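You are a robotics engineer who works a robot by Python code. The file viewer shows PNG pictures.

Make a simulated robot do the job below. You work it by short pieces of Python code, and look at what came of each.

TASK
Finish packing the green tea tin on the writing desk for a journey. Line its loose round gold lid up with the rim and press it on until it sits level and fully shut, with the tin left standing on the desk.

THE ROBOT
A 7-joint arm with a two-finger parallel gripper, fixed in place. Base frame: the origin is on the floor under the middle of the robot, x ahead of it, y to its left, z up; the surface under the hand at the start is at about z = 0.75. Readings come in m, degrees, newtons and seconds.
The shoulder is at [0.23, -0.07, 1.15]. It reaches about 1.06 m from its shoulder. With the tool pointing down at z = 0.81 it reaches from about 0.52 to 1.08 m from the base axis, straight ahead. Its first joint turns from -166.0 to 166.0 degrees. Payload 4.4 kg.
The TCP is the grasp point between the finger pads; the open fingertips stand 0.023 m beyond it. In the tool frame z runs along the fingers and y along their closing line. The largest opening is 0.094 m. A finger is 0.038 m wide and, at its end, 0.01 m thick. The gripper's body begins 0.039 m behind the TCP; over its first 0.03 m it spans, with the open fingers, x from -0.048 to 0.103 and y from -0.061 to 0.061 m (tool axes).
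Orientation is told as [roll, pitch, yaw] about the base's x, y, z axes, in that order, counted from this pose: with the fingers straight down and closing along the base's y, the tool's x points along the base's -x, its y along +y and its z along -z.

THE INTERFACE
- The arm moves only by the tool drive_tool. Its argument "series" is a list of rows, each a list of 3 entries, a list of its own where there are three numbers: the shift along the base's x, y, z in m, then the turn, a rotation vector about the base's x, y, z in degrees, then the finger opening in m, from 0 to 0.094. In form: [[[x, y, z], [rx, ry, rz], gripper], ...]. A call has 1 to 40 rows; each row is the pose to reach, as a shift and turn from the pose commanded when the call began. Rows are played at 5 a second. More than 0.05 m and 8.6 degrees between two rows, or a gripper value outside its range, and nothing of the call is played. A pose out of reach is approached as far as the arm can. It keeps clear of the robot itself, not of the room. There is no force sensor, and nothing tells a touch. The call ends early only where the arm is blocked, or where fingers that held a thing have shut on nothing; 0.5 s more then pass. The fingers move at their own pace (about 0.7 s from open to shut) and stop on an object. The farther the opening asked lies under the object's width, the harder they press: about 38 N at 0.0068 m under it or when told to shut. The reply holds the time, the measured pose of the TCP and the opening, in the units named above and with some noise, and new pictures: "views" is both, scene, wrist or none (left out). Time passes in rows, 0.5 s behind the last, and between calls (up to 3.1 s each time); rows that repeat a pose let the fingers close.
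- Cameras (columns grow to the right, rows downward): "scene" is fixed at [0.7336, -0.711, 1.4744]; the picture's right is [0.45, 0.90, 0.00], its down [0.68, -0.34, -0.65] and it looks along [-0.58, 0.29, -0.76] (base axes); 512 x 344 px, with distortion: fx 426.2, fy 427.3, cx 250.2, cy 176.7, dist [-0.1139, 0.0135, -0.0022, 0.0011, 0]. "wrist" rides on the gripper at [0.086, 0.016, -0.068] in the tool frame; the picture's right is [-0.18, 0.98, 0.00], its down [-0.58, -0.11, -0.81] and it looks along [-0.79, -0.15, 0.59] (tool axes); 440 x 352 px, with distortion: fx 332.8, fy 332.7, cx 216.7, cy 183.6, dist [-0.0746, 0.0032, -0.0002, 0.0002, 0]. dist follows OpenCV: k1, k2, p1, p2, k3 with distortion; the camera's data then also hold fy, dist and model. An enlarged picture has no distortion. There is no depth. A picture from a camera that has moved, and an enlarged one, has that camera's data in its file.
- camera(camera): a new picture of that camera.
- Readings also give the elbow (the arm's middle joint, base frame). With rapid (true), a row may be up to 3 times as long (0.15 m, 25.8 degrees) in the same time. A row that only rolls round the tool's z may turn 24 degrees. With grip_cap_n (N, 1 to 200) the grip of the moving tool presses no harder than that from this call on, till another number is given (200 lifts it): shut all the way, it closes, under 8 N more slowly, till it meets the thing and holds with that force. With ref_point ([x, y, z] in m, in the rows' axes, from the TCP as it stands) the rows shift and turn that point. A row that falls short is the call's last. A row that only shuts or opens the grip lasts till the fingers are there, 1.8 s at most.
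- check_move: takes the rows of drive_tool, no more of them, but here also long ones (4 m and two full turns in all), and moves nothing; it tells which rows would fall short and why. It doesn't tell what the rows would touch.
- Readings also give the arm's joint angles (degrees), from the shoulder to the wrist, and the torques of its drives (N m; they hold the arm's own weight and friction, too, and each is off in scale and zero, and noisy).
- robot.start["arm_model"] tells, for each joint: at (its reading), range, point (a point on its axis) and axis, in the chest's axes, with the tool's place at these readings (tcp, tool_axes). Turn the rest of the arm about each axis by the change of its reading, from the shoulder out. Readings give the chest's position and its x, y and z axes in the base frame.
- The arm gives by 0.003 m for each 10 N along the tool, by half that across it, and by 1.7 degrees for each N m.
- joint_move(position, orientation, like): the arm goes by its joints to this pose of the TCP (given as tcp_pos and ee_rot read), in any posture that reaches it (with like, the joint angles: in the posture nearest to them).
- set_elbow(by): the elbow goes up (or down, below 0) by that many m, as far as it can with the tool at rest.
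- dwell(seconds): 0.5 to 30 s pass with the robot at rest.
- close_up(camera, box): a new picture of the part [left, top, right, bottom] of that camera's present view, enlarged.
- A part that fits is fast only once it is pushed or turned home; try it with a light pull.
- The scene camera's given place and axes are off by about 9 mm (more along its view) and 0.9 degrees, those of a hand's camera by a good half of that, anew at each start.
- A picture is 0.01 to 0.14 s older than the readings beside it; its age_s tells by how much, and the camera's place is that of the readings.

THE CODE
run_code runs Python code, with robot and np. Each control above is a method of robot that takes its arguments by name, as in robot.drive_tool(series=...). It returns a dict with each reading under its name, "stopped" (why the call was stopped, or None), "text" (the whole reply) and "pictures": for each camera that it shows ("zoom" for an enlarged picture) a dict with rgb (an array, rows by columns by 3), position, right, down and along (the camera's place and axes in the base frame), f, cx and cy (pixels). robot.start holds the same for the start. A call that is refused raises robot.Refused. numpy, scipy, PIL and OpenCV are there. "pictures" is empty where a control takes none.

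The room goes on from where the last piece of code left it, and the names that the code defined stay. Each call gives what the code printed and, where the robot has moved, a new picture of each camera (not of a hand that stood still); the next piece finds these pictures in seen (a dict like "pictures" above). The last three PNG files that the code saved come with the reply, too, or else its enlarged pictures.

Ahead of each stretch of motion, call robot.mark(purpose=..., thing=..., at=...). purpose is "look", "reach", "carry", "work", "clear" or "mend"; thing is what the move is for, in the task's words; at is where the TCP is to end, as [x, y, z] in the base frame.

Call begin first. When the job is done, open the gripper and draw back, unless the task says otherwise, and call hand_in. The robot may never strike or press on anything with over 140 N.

Request:
begin()

```text
The code runs in /workdir/runs/start0.
time: 0.0
tcp_pos: [0.4551, -0.4037, 1.0785]
ee_rot: [0.1, 0.2, 0.0]
width: 0.094
joint angles: [55.8, 14.2, -0.4, 135.3, 0.2, 30.5, -56.3]
joint torques: [-0.18, -12.85, 0.04, -7.91, 0.08, 0.05, 0.18]
elbow: [0.3163, -0.1992, 1.5913]
chest position: [0.2302, 0.0003, 1.1491]
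chest axes: [[1.0, -0.0002, -0.001], [0.0002, 1.0, 0.0008], [0.001, -0.0008, 1.0]]
at 0 s; pictures: scene, wrist
```

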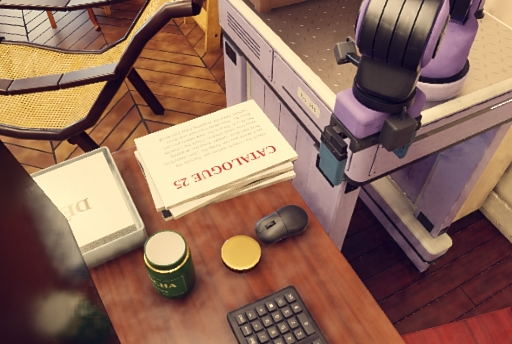

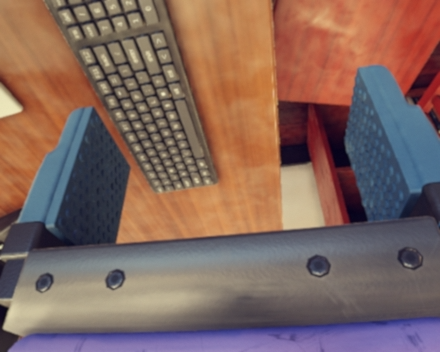

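```python
print({k:v for k,v in robot.start.items() if k!='pictures'})
for k,p in robot.start['pictures'].items():
    print(k,{a:b for a,b in p.items() if a!='rgb'})
z1=robot.close_up(camera='scene',box=[130,215,280,315])
print(z1['text'])
z2=robot.close_up(camera='scene',box=[125,220,215,305])
z3=robot.close_up(camera='scene',box=[205,225,280,285])
print({a:b for a,b in z2['pictures']['zoom'].items() if a!='rgb'})
```

```text
{'stopped': None, 'text': 'time: 0.0\ntcp_pos: [0.4551, -0.4037, 1.0785]\nee_rot: [0.1, 0.2, 0.0]\nwidth: 0.094\njoint angles: [55.8, 14.2, -0.4, 135.3, 0.2, 30.5, -56.3]\njoint torques: [-0.18, -12.85, 0.04, -7.91, 0.08, 0.05, 0.18]\nelbow: [0.3163, -0.1992, 1.5913]\nchest position: [0.2302, 0.0003, 1.1491]\nchest axes: [[1.0, -0.0002, -0.001], [0.0002, 1.0, 0.0008], [0.001, -0.0008, 1.0]]', 'time': 0.0, 'tcp_pos': [0.4551, -0.4037, 1.0785], 'ee_rot': [0.1, 0.2, 0.0], 'width': 0.094, 'joint angles': [55.8, 14.2, -0.4, 135.3, 0.2, 30.5, -56.3], 'joint torques': [-0.18, -12.85, 0.04, -7.91, 0.08, 0.05, 0.18], 'elbow': [0.3163, -0.1992, 1.5913], 'chest position': [0.2302, 0.0003, 1.1491], 'chest axes': [[1.0, -0.0002, -0.001], [0.0002, 1.0, 0.0008], [0.001, -0.0008, 1.0]], 'arm_model': {'at': [55.76, 14.25, -0.39, 135.26, 0.18, 30.49, -56.29], 'range': [[-164.0, 164.0], [-84.0, 118.0], [-147.0, 147.0], [2.0, 147.0], [-164.0, 164.0], [-115.0, 115.0], [-172.0, 172.0]], 'point': [[-0.001, -0.0692, -0.1594], [-0.0012, -0.0691, 0.0006], [0.0181, -0.0975, 0.1362], [0.0856, -0.1974, 0.4425], [0.143, -0.2832, 0.3498], [0.2225, -0.4021, 0.1077], [0.2226, -0.4022, 0.0377]], 'axis': [[0.001, -0.0008, -1.0], [0.8267, 0.5627, 0.0004], [0.1375, -0.2027, 0.9695], [0.8303, 0.5572, -0.0012], [0.2824, -0.4228, -0.8611], [0.8319, 0.5549, 0.0004], [0.001, -0.0008, -1.0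]], 'slides': [False, False, False, False, False, False, False], 'tcp': [0.2227, -0.4023, -0.0693], 'tool_axes': [[-1.0, 0.0, -0.001], [0.0, 1.0, -0.0008], [0.001, -0.0008, -1.0]]}}
scene {'position': array([ 0.7336, -0.711 ,  1.4744]), 'right': array([0.4452, 0.8954, 0.    ]), 'down': array([ 0.6826, -0.3393, -0.6473]), 'along': array([-0.5796,  0.2881, -0.7623]), 'f': 426.2, 'cx': 250.2, 'cy': 176.7, 'fy': 427.3, 'dist': array([-0.1139,  0.0135, -0.0022,  0.0011,  0.    ]), 'model': 'radial', 'age_s': 0.115}
wrist {'position': array([ 0.3696, -0.3886,  1.1471]), 'right': array([1.841e-01, 9.829e-01, 4.000e-04]), 'down': array([ 0.5814, -0.1093,  0.8062]), 'along': array([ 0.7926, -0.1482, -0.5915]), 'f': 332.8, 'cx': 216.7, 'cy': 183.6, 'fy': 332.7, 'dist': array([-0.0746,  0.0032, -0.0002,  0.0002,  0.    ]), 'model': 'radial', 'age_s': 0.028}
3.34 times; it has an f, cx and cy of its own
{'position': array([ 0.7336, -0.711 ,  1.4744]), 'right': array([0.4452, 0.8954, 0.    ]), 'down': array([ 0.6826, -0.3393, -0.6473]), 'along': array([-0.5796,  0.2881, -0.7623]), 'f': 1677.8, 'cx': 577.7, 'cy': -170.5, 'age_s': 0.115}
at 0 s; pictures: 002_zoom.png, 003_zoom.png, 004_zoom.png
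```

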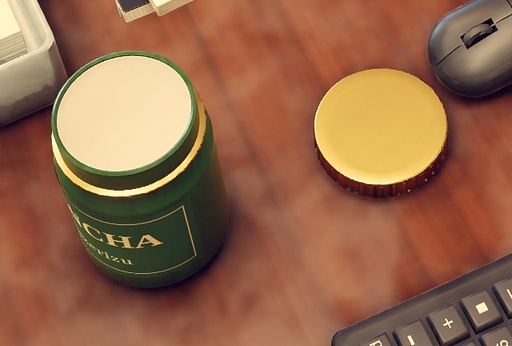

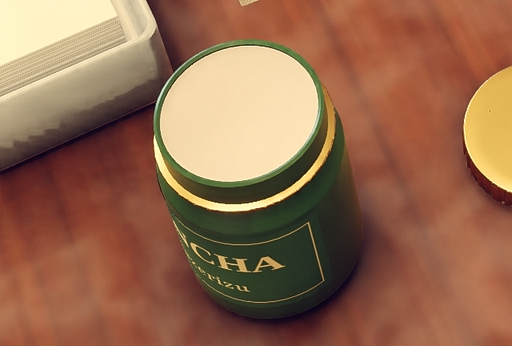

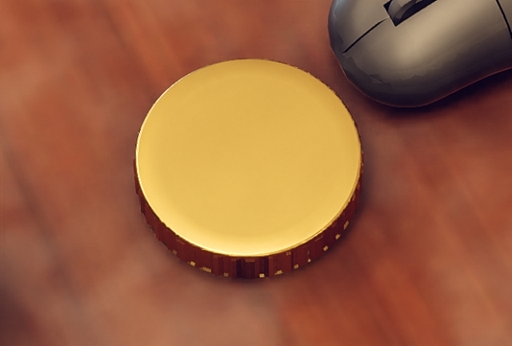

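```python
import cv2
from PIL import Image
from scipy.optimize import least_squares
from scipy.spatial.transform import Rotation as Rot
def ray(p,uv):
    uv=np.atleast_2d(np.array(uv,float))
    if 'dist' in p and p.get('dist') is not None:
        K=np.array([[p['f'],0,p['cx']],[0,p.get('fy',p['f']),p['cy']],[0,0,1]])
        n=cv2.undistortPoints(uv.reshape(-1,1,2),K,np.array(p['dist'])).reshape(-1,2)
    else:
        n=np.c_[(uv[:,0]-p['cx'])/p['f'],(uv[:,1]-p['cy'])/p['f']]
    return n[:,:1]*np.array(p['right'])+n[:,1:]*np.array(p['down'])+np.array(p['along'])
def onz(p,uv,z):
    r=ray(p,uv); o=np.array(p['position'])
    return o+r*((z-o[2])/r[:,2:3])
def proj(p,X):
    X=np.atleast_2d(X)-np.array(p['position'])
    x=X@np.array(p['right']);y=X@np.array(p['down']);z=X@np.array(p['along'])
    x=x/z;y=y/z
    if 'dist' in p and p.get('dist') is not None:
        k1,k2,p1,p2,k3=p['dist'];r2=x*x+y*y;s=1+k1*r2+k2*r2**2+k3*r2**3
        x,y=x*s+2*p1*x*y+p2*(r2+2*x*x),y*s+p1*(r2+2*y*y)+2*p2*x*y
    return np.c_[p['f']*x+p['cx'],p.get('fy',p['f'])*y+p['cy']]
ZT=robot.close_up(camera='scene',box=[128,222,212,306])['pictures']['zoom']
ZL=z3['pictures']['zoom']
print(ZT['rgb'].shape,ZL['rgb'].shape)
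def save(im,name,s=2):
    Image.fromarray(cv2.resize(im,None,fx=s,fy=s,interpolation=cv2.INTER_CUBIC)).save(name)
save(ZT['rgb'],'t.png',3);save(ZL['rgb'],'l.png',2)
S0=robot.start['pictures']['scene']
for n,uv in dict(mouse=(280,224),mouse_near=(259,234),kb=(228,314),kb2=(293,286),tray=(145,235),desk1=(296,182),desk2=(403,342),lid=(241,253)).items():
    print(n,onz(S0,uv,0.76))
```

```text
(346, 512, 3) (346, 512, 3)
mouse [[ 0.32880081 -0.44278132  0.76      ]]
mouse_near [[ 0.3310588  -0.49148456  0.76      ]]
kb [[ 0.45426122 -0.61553985  0.76      ]]
kb2 [[ 0.45841125 -0.48726887  0.76      ]]
tray [[ 0.2332764 -0.6960175  0.76     ]]
desk1 [[ 0.24838891 -0.35841758  0.76      ]]
desk2 [[ 0.63514536 -0.37267293  0.76      ]]
lid [[ 0.35399675 -0.54203765  0.76      ]]
at 0 s; pictures: t.png, l.png
```

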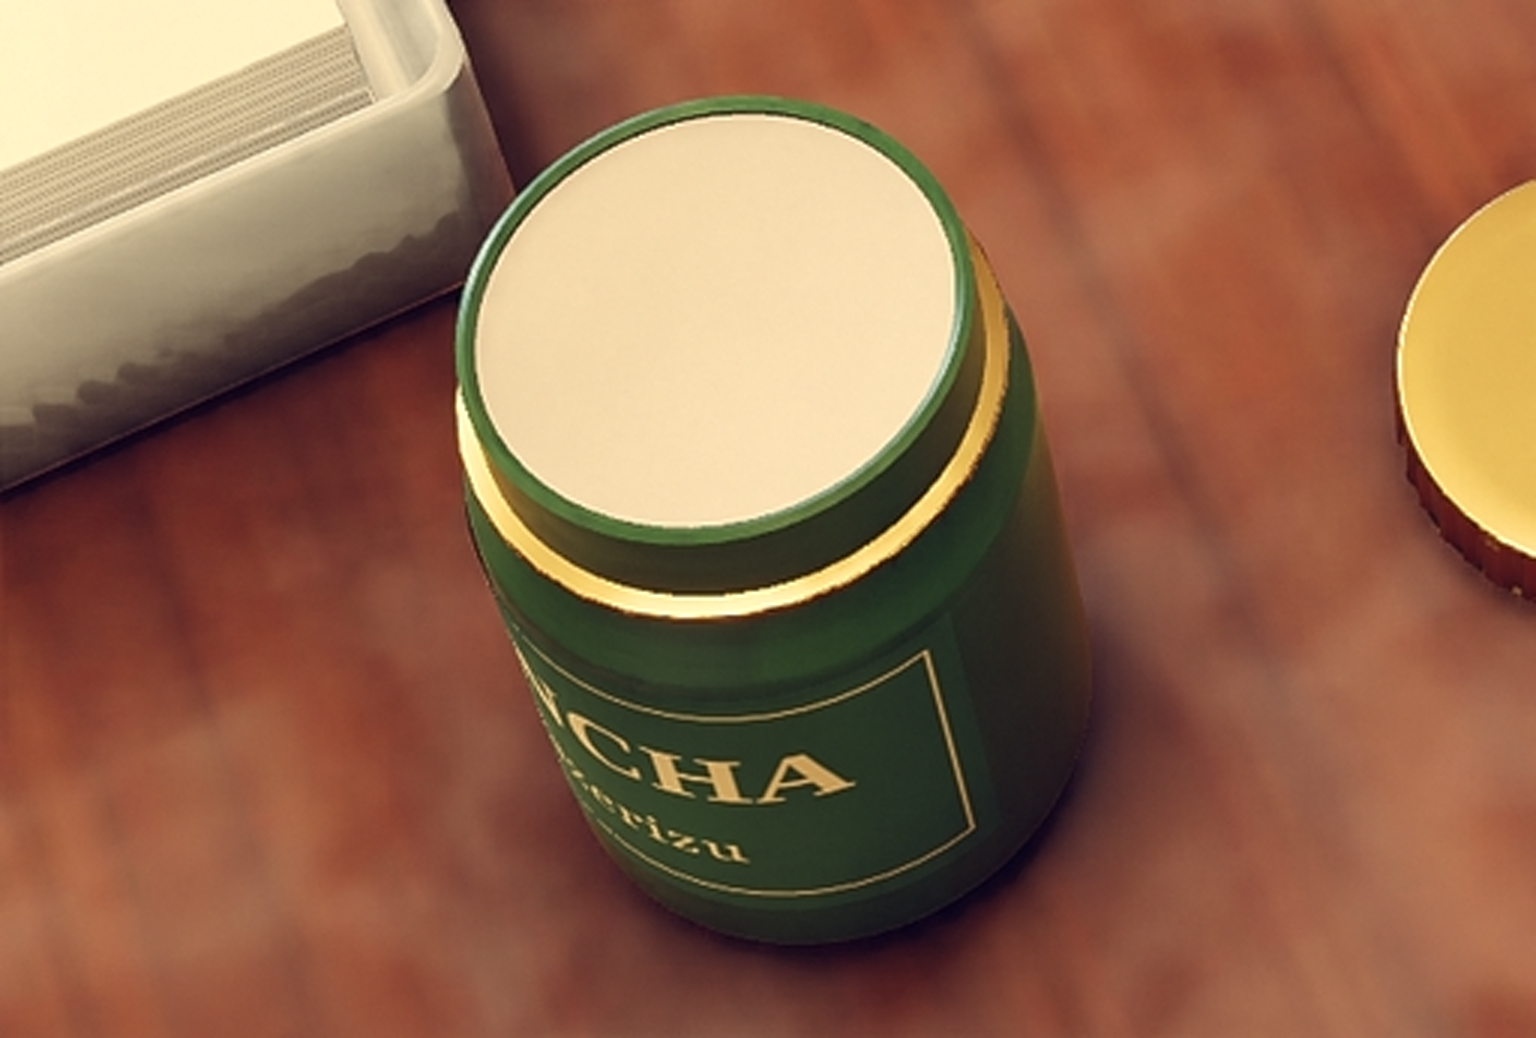

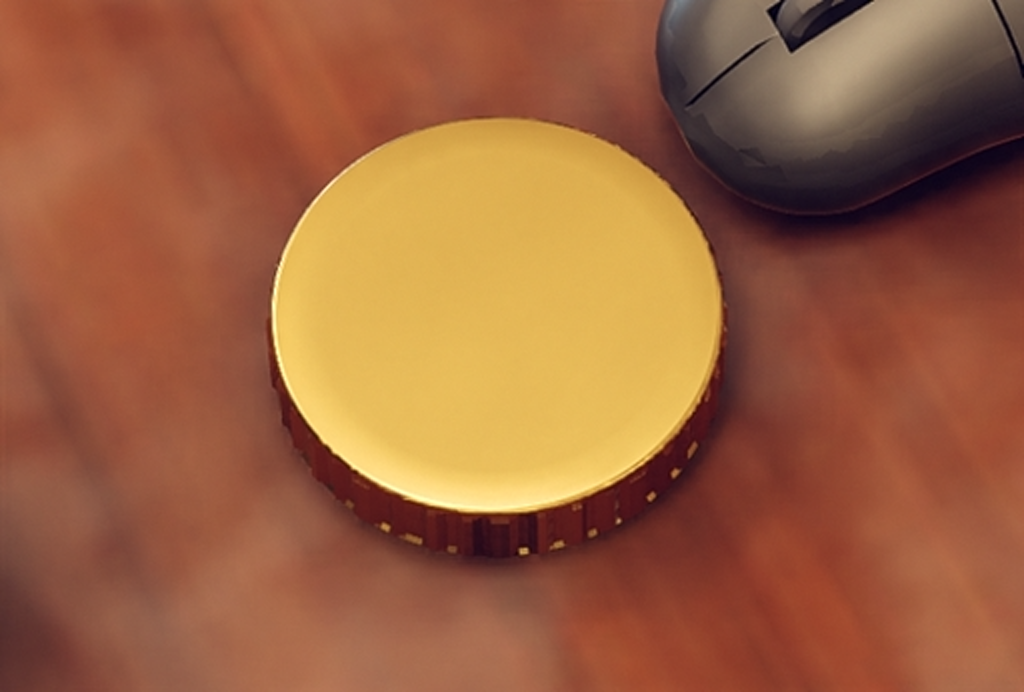

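```python
def fitc(P):
    A=np.c_[2*P[:,0],2*P[:,1],np.ones(len(P))];b=(P[:,:2]**2).sum(1)
    s=np.linalg.lstsq(A,b,rcond=None)[0];r=np.sqrt(s[2]+s[0]**2+s[1]**2)
    return s[:2],r,np.std(np.linalg.norm(P[:,:2]-s[:2],axis=1)-r)
def cont(mask):
    c=max(cv2.findContours(mask.astype(np.uint8),cv2.RETR_EXTERNAL,cv2.CHAIN_APPROX_NONE)[0],key=cv2.contourArea)
    return c[:,0].astype(float)
im=ZL['rgb'].astype(int)
cl=cont((im[...,1]>150)&(im[...,0]-im[...,2]>60))
print('lid top',fitc(onz(ZL,cl,0.765)))
lb=(np.array([(285,425),(315,477),(360,517),(420,547),(490,558),(560,551),(620,525),(680,477),(712,425)])+.5)/2-.5
for z in (0.745,0.748,0.75,0.752): print(z,fitc(onz(ZL,lb,z)))
im=ZT['rgb'].astype(int)
m=((im[...,2]>130)&(im[...,0]>200)).astype(np.uint8)
n,lab=cv2.connectedComponents(m);ci=cont(lab==lab[107,240])
rim=(np.array([(750,95),(660,110),(570,152),(500,218),(462,295),(456,340),(468,410),(510,480),(580,527),(680,545),(780,527),(870,478),(940,400),(972,320),(966,235),(925,160),(850,112)])+.5)/3-.5
bead=(np.array([(458,430),(480,505),(540,573),(620,610),(700,620),(800,603),(900,549),(970,470),(1005,380),(1005,300)])+.5)/3-.5
bot=(np.array([(640,895),(700,928),(800,945),(900,928),(990,878),(1050,815),(1085,740)])+.5)/3-.5
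print('bottom',fitc(onz(ZT,bot,0.75)))
for z in (0.84,0.85,0.86,0.87,0.88):
    print(z,'in',fitc(onz(ZT,ci,z)),'rim',fitc(onz(ZT,rim,z)),'bead',fitc(onz(ZT,bead,z)))
```

```text
lid top (array([ 0.35478291, -0.54256003]), np.float64(0.03719933603893862), np.float64(0.000327080577573813))
0.745 (array([ 0.35186151, -0.54066841]), np.float64(0.03865259229536405), np.float64(8.497131346105412e-05))
0.748 (array([ 0.35343159, -0.54136898]), np.float64(0.03849361535967637), np.float64(8.462182903499121e-05))
0.75 (array([ 0.35447831, -0.54183603]), np.float64(0.0383876307358944), np.float64(8.438883941760631e-05))
0.752 (array([ 0.35552502, -0.54230307]), np.float64(0.03828164611210906), np.float64(8.415584980019108e-05))
bottom (array([ 0.34400256, -0.67557835]), np.float64(0.041124779457991624), np.float64(9.243374212676168e-05))
0.84 in (array([ 0.3294614 , -0.67428858]), np.float64(0.033683005475590805), np.float64(0.00020858934292880858)) rim (array([ 0.32900048, -0.67421184]), np.float64(0.036811718159571634), np.float64(0.00024460038096552316)) bead (array([ 0.33915219, -0.6751664 ]), np.float64(0.03885905505986282), np.float64(0.00016666509778774264))
0.85 in (array([ 0.33583181, -0.67486725]), np.float64(0.033152062766319775), np.float64(0.00020530136463547401)) rim (array([ 0.33537815, -0.67479173]), np.float64(0.03623145778504895), np.float64(0.00024074476335887834)) bead (array([ 0.34536984, -0.67573124]), np.float64(0.038246522666111185), np.float64(0.00016403796825133996))
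0.86 in (array([ 0.34220221, -0.67544593]), np.float64(0.03262112005703914), np.float64(0.00020201338634214701)) rim (array([ 0.34175583, -0.67537162]), np.float64(0.03565119741053054), np.float64(0.00023688914575222708)) bead (array([ 0.3515875 , -0.67629608]), np.float64(0.03763399027235687), np.float64(0.0001614108387149687))
0.87 in (array([ 0.34857262, -0.67602461]), np.float64(0.03209017734780812), np.float64(0.00019872540804882449)) rim (array([ 0.3481335, -0.6759515]), np.float64(0.03507093703601108), np.float64(0.00023303352814556963)) bead (array([ 0.35780515, -0.67686093]), np.float64(0.03702145787859525), np.float64(0.00015878370917860464))
0.88 in (array([ 0.35494303, -0.67660329]), np.float64(0.03155923463850696), np.float64(0.00019543742975548746)) rim (array([ 0.35451117, -0.67653139]), np.float64(0.03449067666149937), np.float64(0.00022917791053894324)) bead (array([ 0.3640228 , -0.67742577]), np.float64(0.036408925484845006), np.float64(0.00015615657964221589))
at 0 s; pictures: none, as the robot has not moved
```

```python
g=robot.close_up(camera='scene',box=[300,80,440,195]);G0=g['pictures']['zoom']
print(g.keys())
w=robot.camera(camera='wrist');print(w['text']);W0=w['pictures']['wrist']
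save(G0['rgb'],'g.png',2);save(W0['rgb'],'w.png',3)
print(robot.check_move(series=[[[-0.075,-0.066,-0.11],[0,0,-90],0.094],[[-0.1,-0.139,-0.302],[0,0,-90],0.094],[[-0.111,-0.272,-0.18],[0,0,-90],0.094]])['text'])
```

```text
dict_keys(['stopped', 'text', '2.94 times; it has an f, cx and cy of its own', 'pictures'])
taken
every row is in reach
at 0 s; pictures: scene, wrist, g.png, w.png
```

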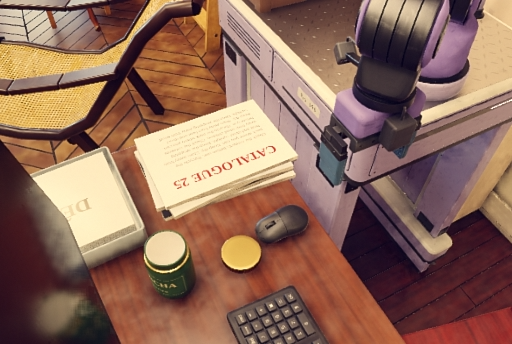

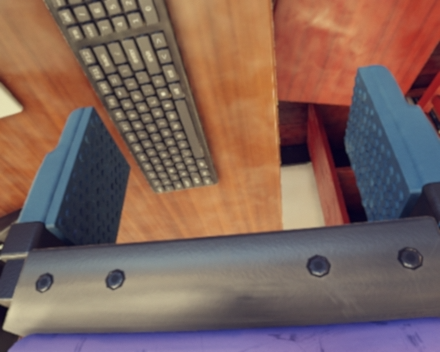

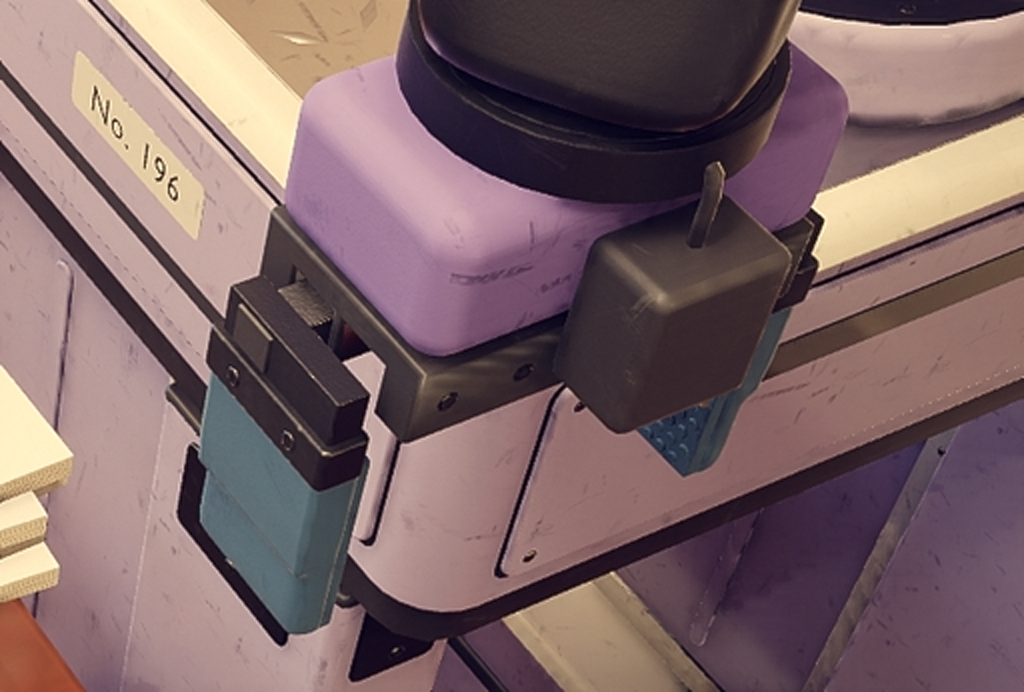

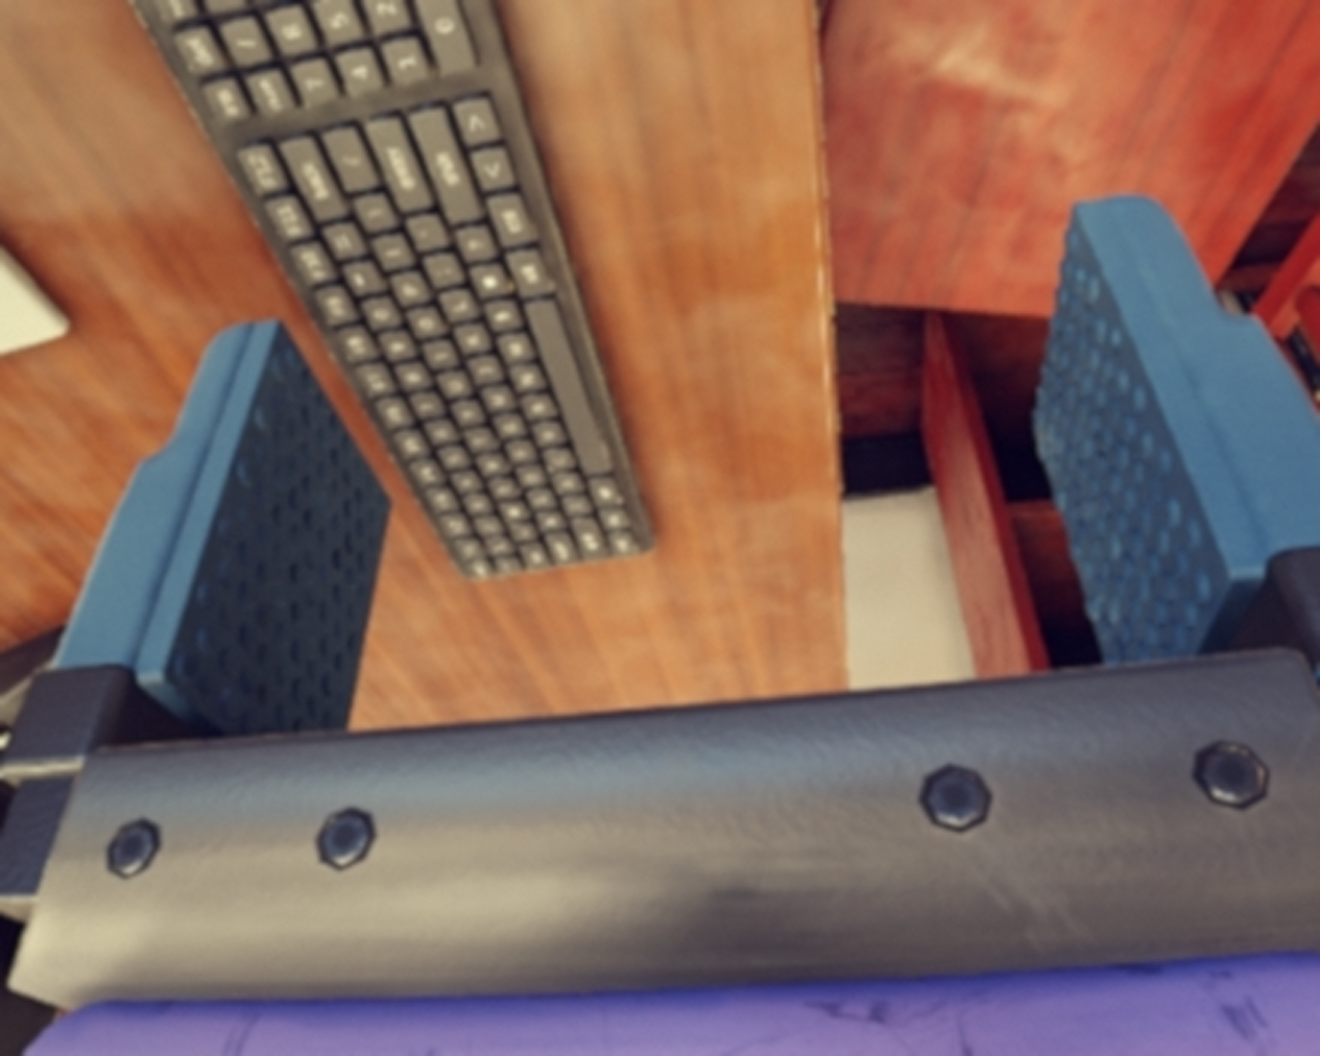

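```python
R0=np.diag([-1.,1,-1])
def toolR(rpy): return Rot.from_euler('xyz',rpy,degrees=True).as_matrix()@R0
def fingers(pos,rpy,w):
    R=toolR(rpy);L=[]
    for s in (-1,1):
        for y in (w/2,w/2+0.01):
            L.append(np.array([[0.019,s*y,-0.023],[0.019,s*y,0.023],[-0.019,s*y,0.023],[-0.019,s*y,-0.023]])@R.T+pos)
    return L
def overlay(p,lines,name,s=2,col=(255,0,255)):
    im=cv2.resize(p['rgb'],None,fx=s,fy=s,interpolation=cv2.INTER_CUBIC).copy()
    for L in lines:
        uv=(proj(p,L)+.5)*s-.5
        cv2.polylines(im,[np.round(uv*16).astype(np.int32)],False,col,1,cv2.LINE_AA,4)
    Image.fromarray(im).save(name)
F=fingers(np.array(robot.start['tcp_pos']),robot.start['ee_rot'],0.094)
overlay(G0,F,'g.png');overlay(W0,F,'w.png',3)
for i in range(4):
    p=robot.camera(camera='wrist')['pictures']['wrist'];print(p['position'],p['right'],p['along'])
```

```text
[ 0.3696 -0.3886  1.1471] [1.841e-01 9.829e-01 4.000e-04] [ 0.7926 -0.1482 -0.5915]
[ 0.3696 -0.3886  1.1471] [1.841e-01 9.829e-01 4.000e-04] [ 0.7926 -0.1482 -0.5915]
[ 0.3696 -0.3886  1.1471] [1.841e-01 9.829e-01 4.000e-04] [ 0.7926 -0.1482 -0.5915]
[ 0.3696 -0.3886  1.1471] [1.841e-01 9.829e-01 4.000e-04] [ 0.7926 -0.1482 -0.5915]
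at 0 s; pictures: g.png, w.png
```

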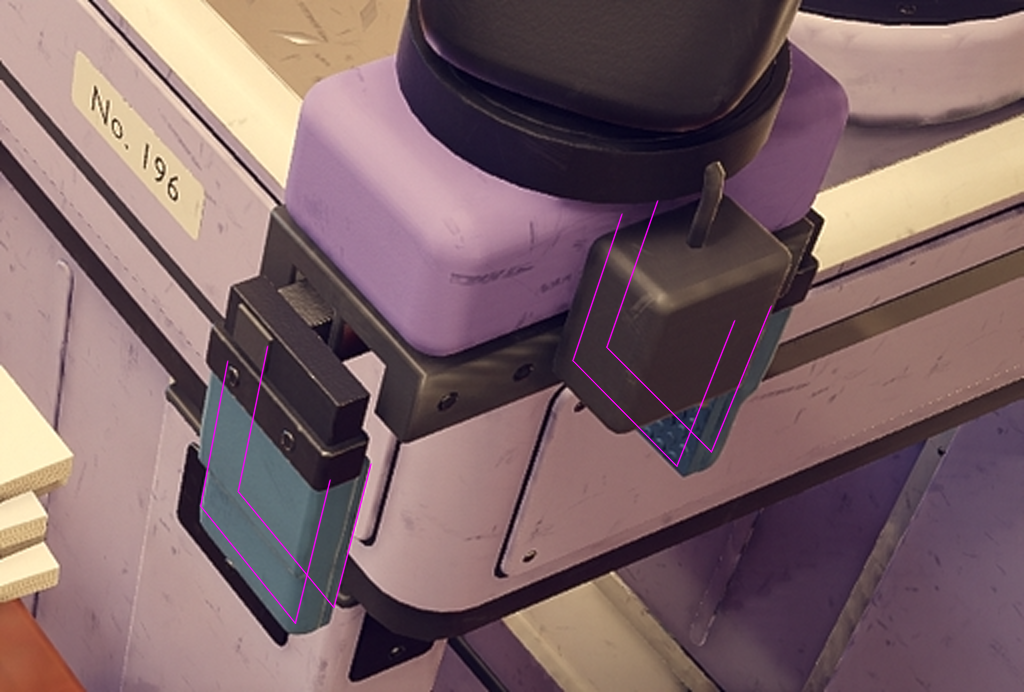

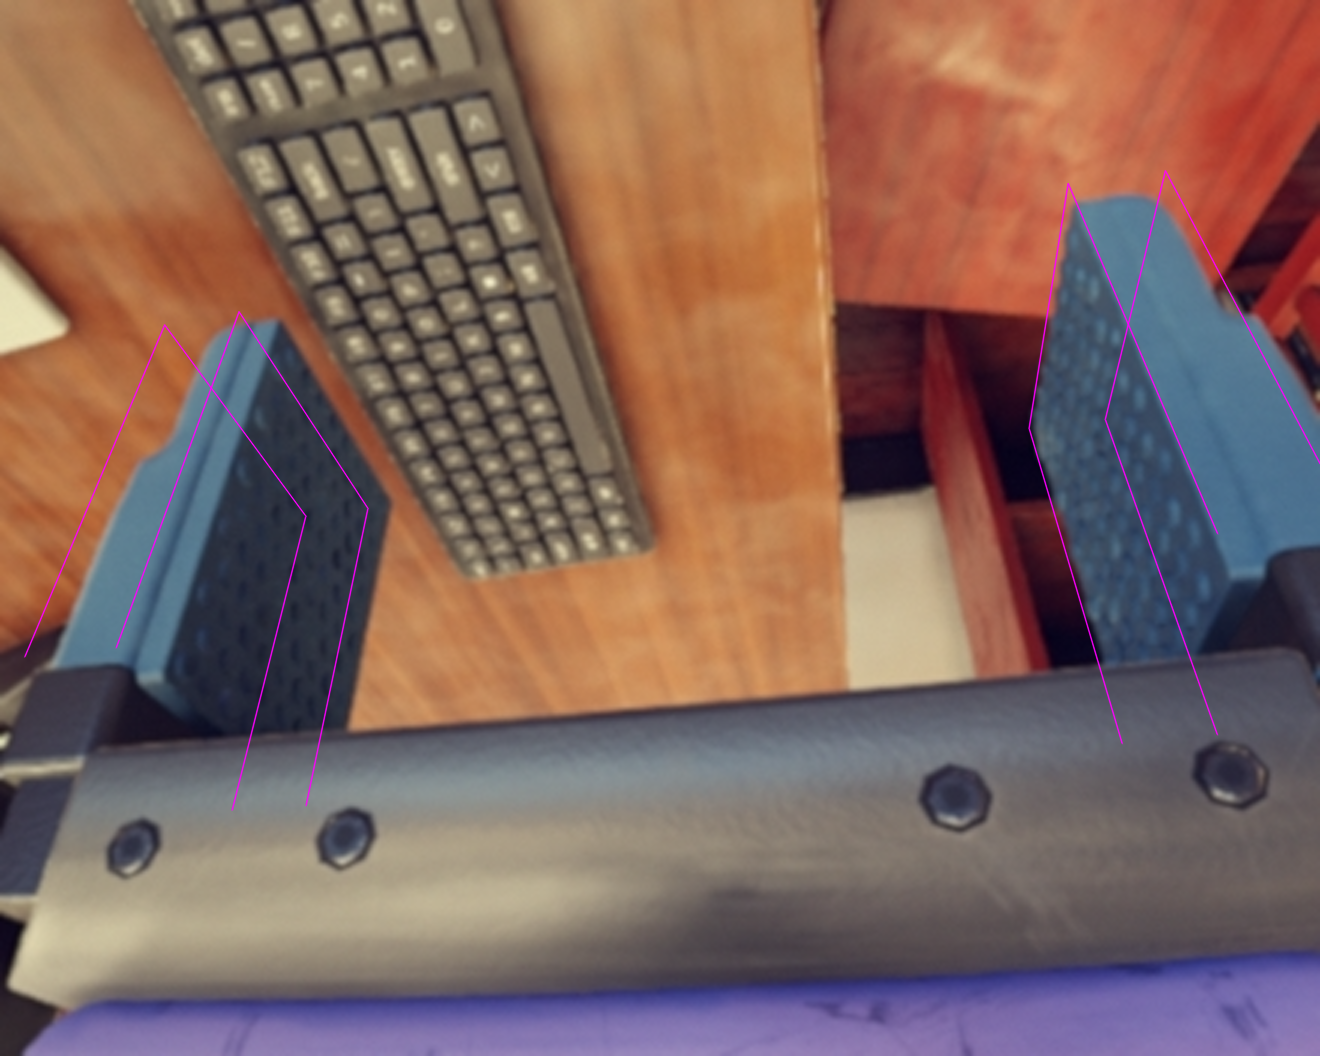

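```python
CP=np.array(robot.start['tcp_pos']);CR=Rot.identity();CW=0.094
LOG=[]
def ease(t): return t*t*(3-2*t)
def go(pos,yaw=None,w=None,n=None,rot=None,**kw):
    global CP,CR,CW
    pos=np.array(pos,float);R=CR if yaw is None else Rot.from_euler('z',yaw,degrees=True)
    if rot is not None:R=rot
    w=CW if w is None else w
    d=pos-CP;rv=(R*CR.inv()).as_rotvec(degrees=True)
    if n is None:n=int(max(3,np.ceil(np.linalg.norm(d)*1.5/0.035),np.ceil(np.linalg.norm(rv)*1.5/8.4)))
    rows=[[(d*ease(i/n)).tolist(),(rv*ease(i/n)).tolist(),float(CW+(w-CW)*i/n)] for i in range(1,n+1)]
    r=robot.drive_tool(series=rows,**kw);CP,CR,CW=pos,R,w
    print(r['text']);LOG.append(r);return r
def zoom(cam,box): return robot.close_up(camera=cam,box=[int(b) for b in box])['pictures']['zoom']
robot.mark(purpose='reach',thing='gold lid',at=[0.355,-0.542,0.777])
r1=go([0.40,-0.472,0.975],yaw=-90,views='both')
W1=r1['pictures']['wrist'];save(W1['rgb'],'w.png',3)
```

```text
time: 4.3
tcp_pos: [0.3988, -0.4719, 0.9759]
ee_rot: [0.1, 0.0, -89.8]
width: 0.094
joint angles: [52.8, 30.8, -16.9, 132.5, 26.7, 19.7, -2.8]
joint torques: [-0.38, -16.24, -1.45, -5.56, 0.05, -0.03, 0.25]
elbow: [0.3864, -0.2963, 1.5338]
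joints allow a turn about the tool's z of: [220.0, -260.0]
chest position: [0.2302, 0.0001, 1.1491]
chest axes: [[1.0, 0.0, -0.001], [0.0, 1.0, 0.0009], [0.001, -0.0009, 1.0]]
at 4 s; pictures: scene, wrist, w.png
```

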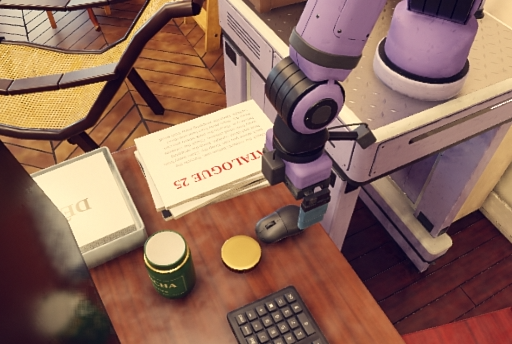

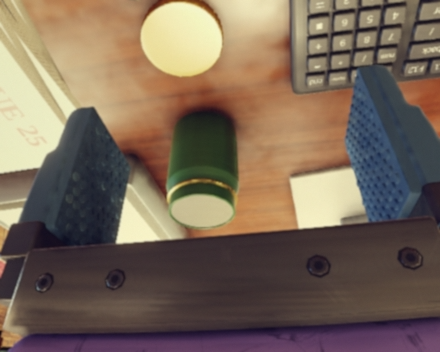

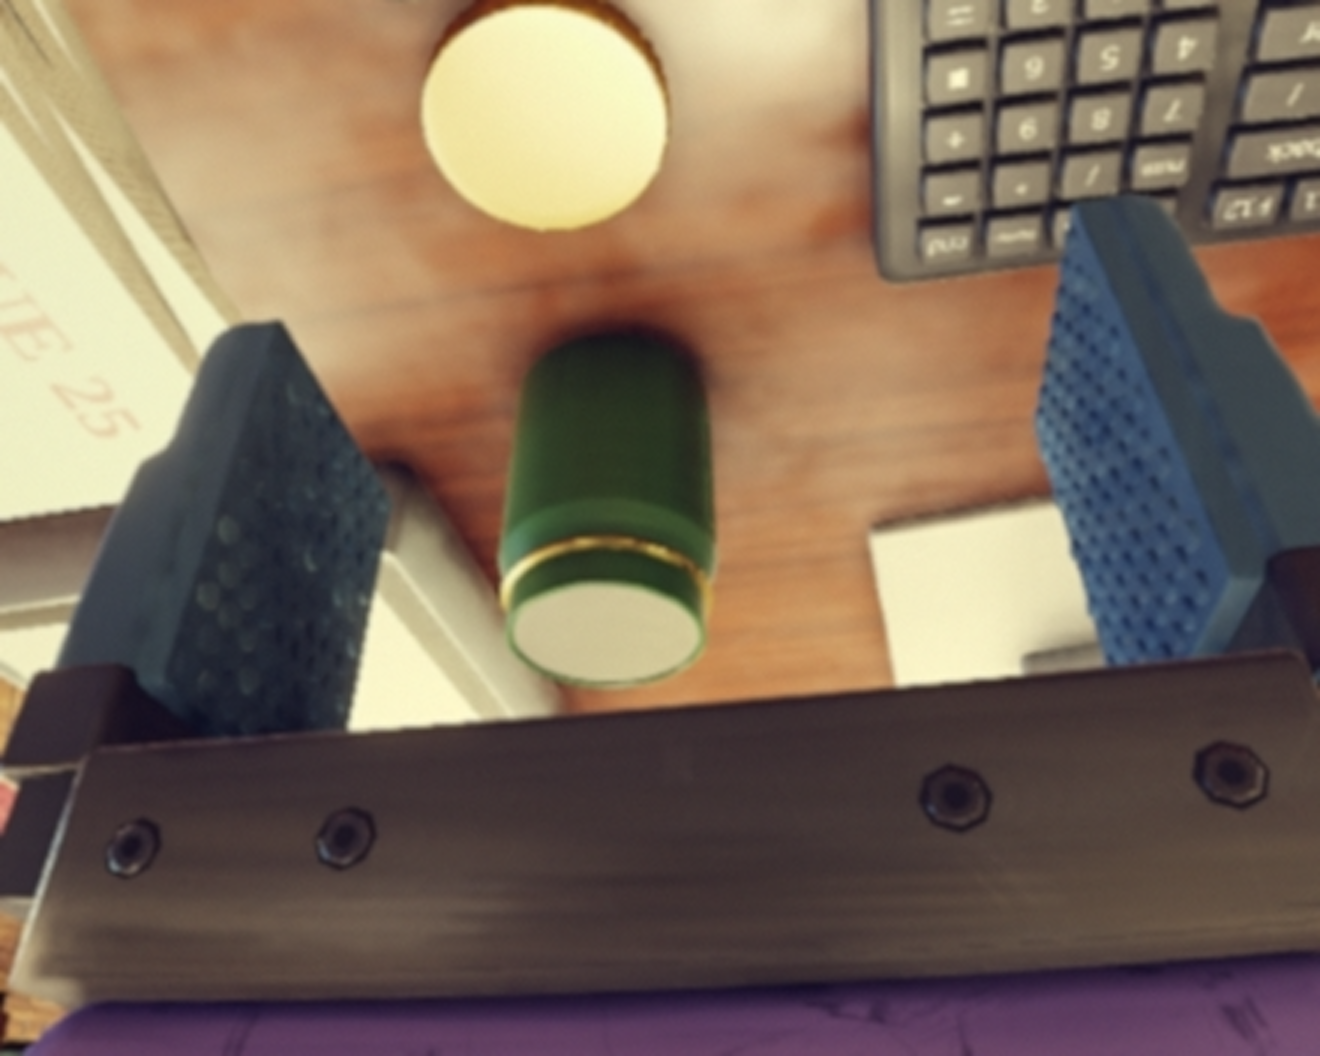

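```python
W1T=zoom('wrist',[155,160,250,236]);W1L=zoom('wrist',[130,0,235,84]);W1B=zoom('wrist',[120,100,285,236]);G1=zoom('scene',[255,140,355,240])
def circ(c,r,z):
    a=np.linspace(0,2*np.pi,73);return np.c_[c[0]+r*np.cos(a),c[1]+r*np.sin(a),np.full(73,z)]
T=(0.344,-0.6755);L=(0.3547,-0.5425)
overlay(W1T,[circ(T,0.0354,0.864),circ(T,0.0384,0.848)],'a.png',3)
overlay(W1L,[circ(L,0.0373,0.765)],'b.png',3)
overlay(G1,fingers(np.array(r1['tcp_pos']),r1['ee_rot'],0.094),'g.png',3)
```

```text
at 4 s; pictures: a.png, b.png, g.png
```

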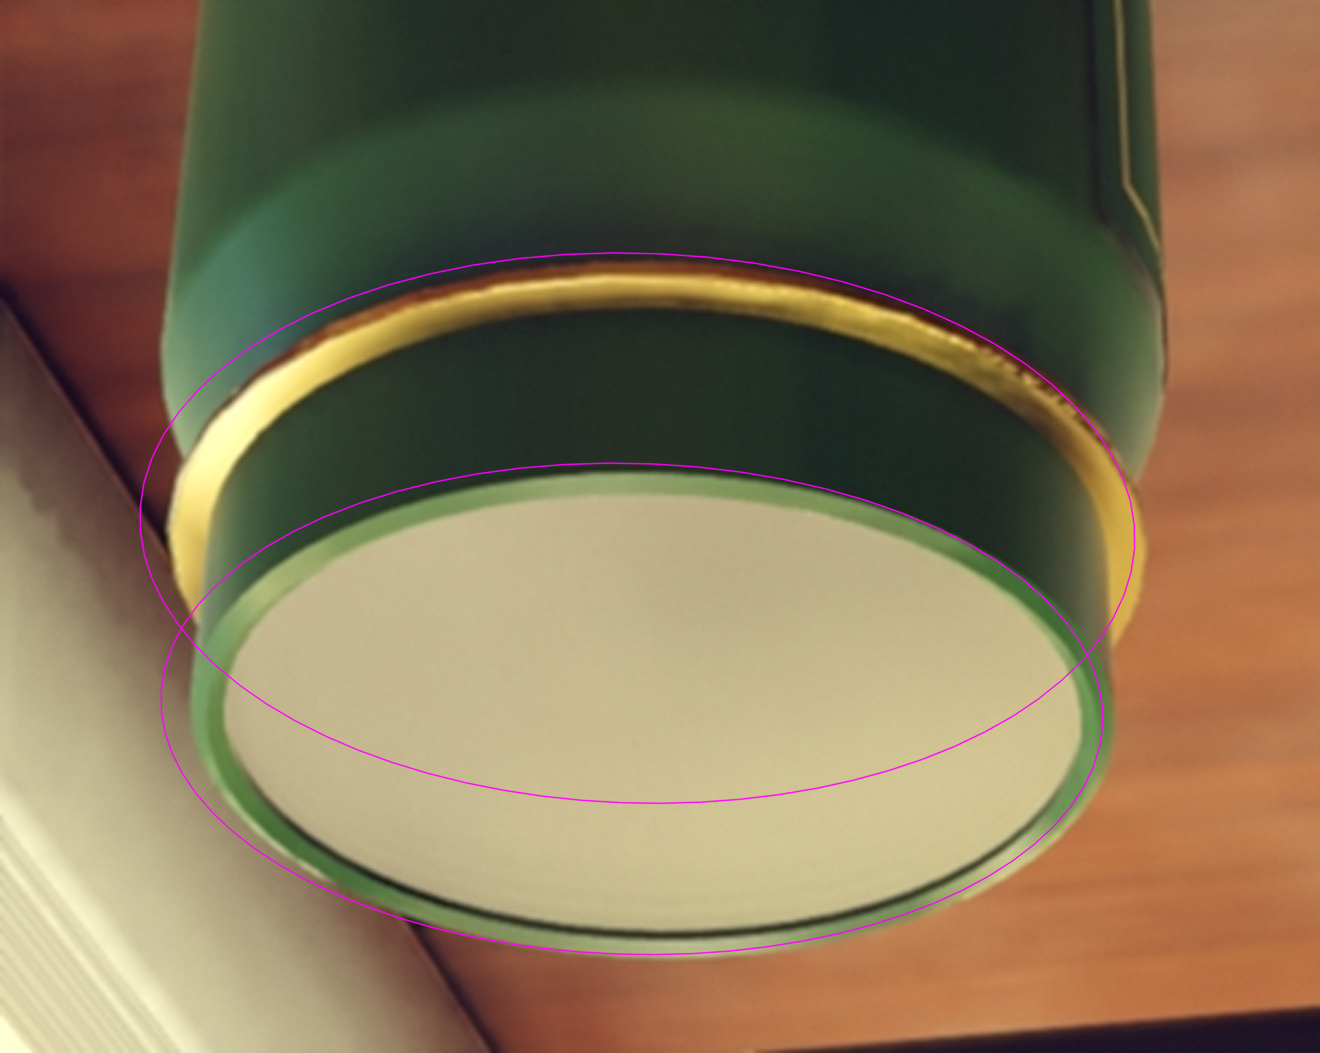

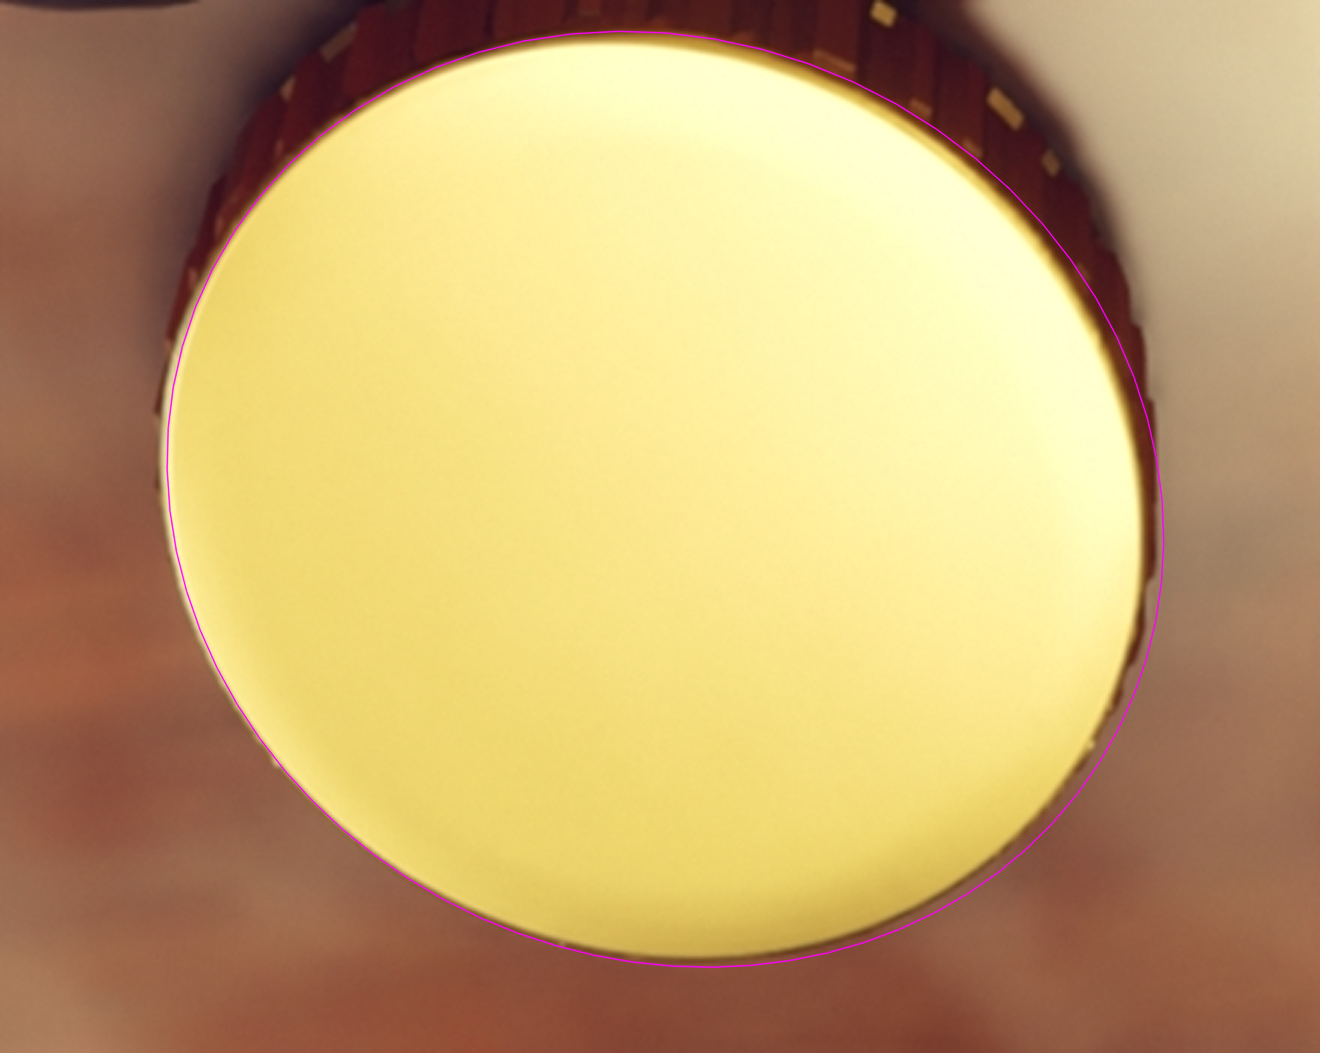

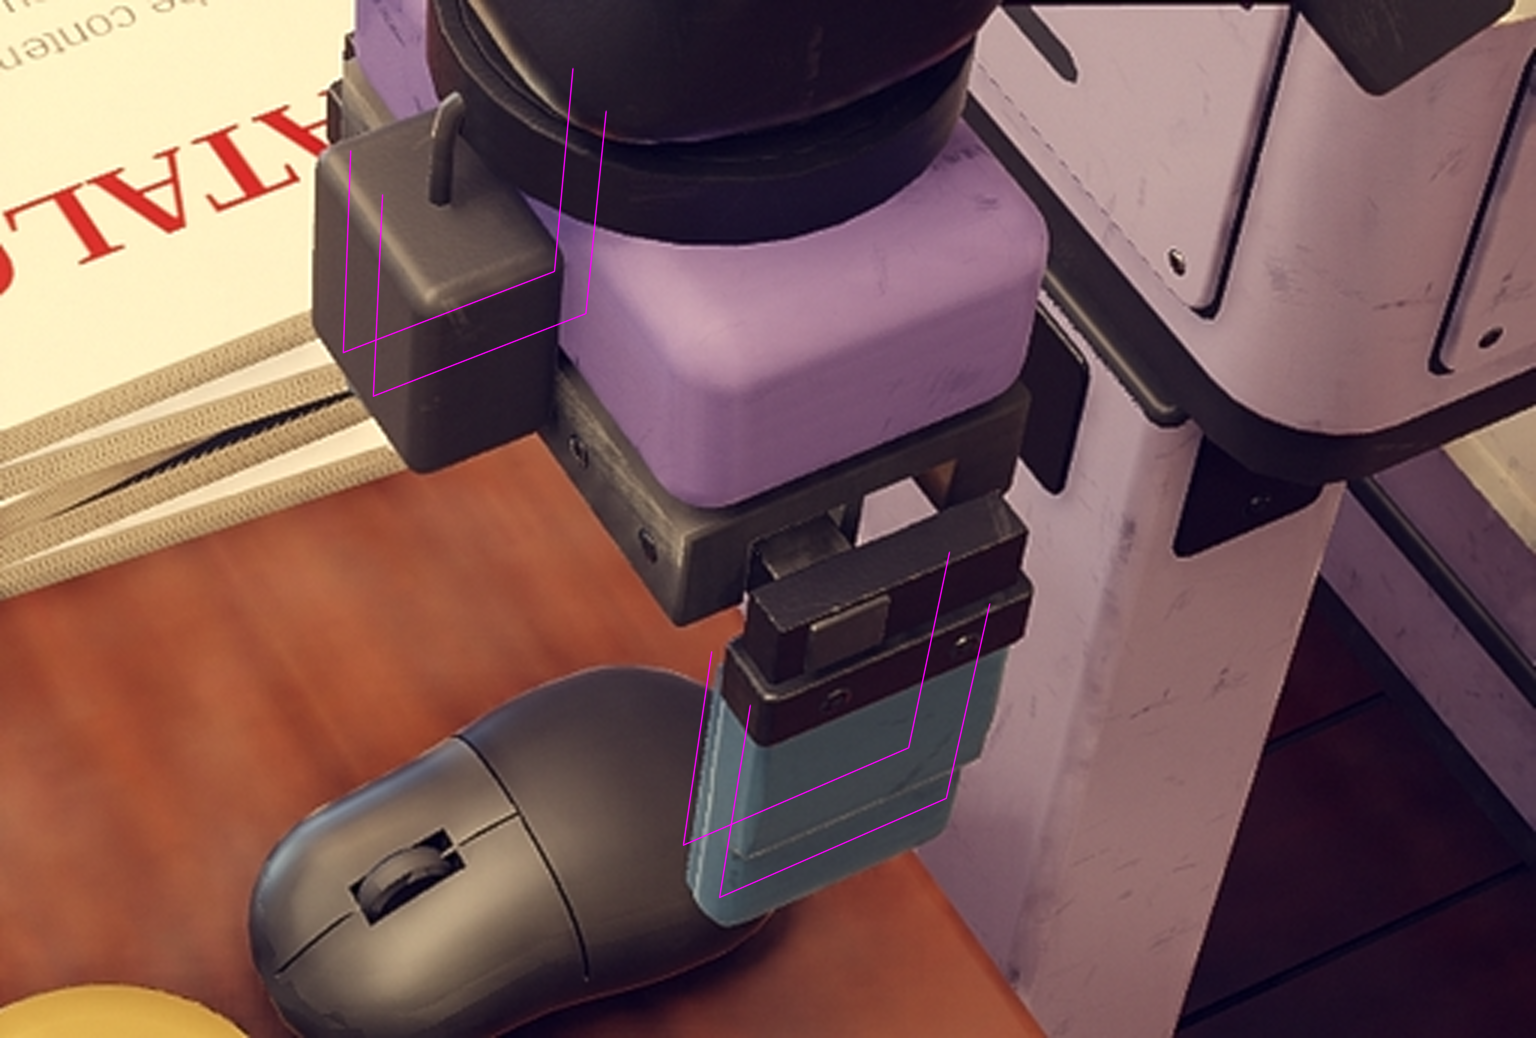

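```python
W1K=zoom('wrist',[280,0,400,96]);SK=zoom('scene',[222,278,332,344])
r2=go([0.3565,-0.5420,0.808],views='both')
W2=r2['pictures']['wrist']
overlay(W2,[circ(L,0.0373,0.765)],'w.png',3)
G2=zoom('scene',[195,185,305,295])
overlay(G2,fingers(np.array(r2['tcp_pos']),r2['ee_rot'],0.094),'g.png',3)
```

```text
time: 6.3
tcp_pos: [0.3527, -0.5419, 0.8087]
ee_rot: [0.1, 0.0, -89.8]
width: 0.094
joint angles: [72.0, 53.7, -4.0, 120.3, 29.2, 6.8, -13.5]
joint torques: [0.32, -21.64, -0.05, -3.01, 0.09, -0.05, 0.11]
elbow: [0.3513, -0.4514, 1.3937]
joints allow a turn about the tool's z of: [230.0, -260.0]
chest position: [0.2328, -0.0015, 1.1492]
chest axes: [[1.0, 0.0, -0.001], [0.0, 1.0, 0.0013], [0.001, -0.0013, 1.0]]
at 6 s; pictures: scene, wrist, w.png, g.png
```

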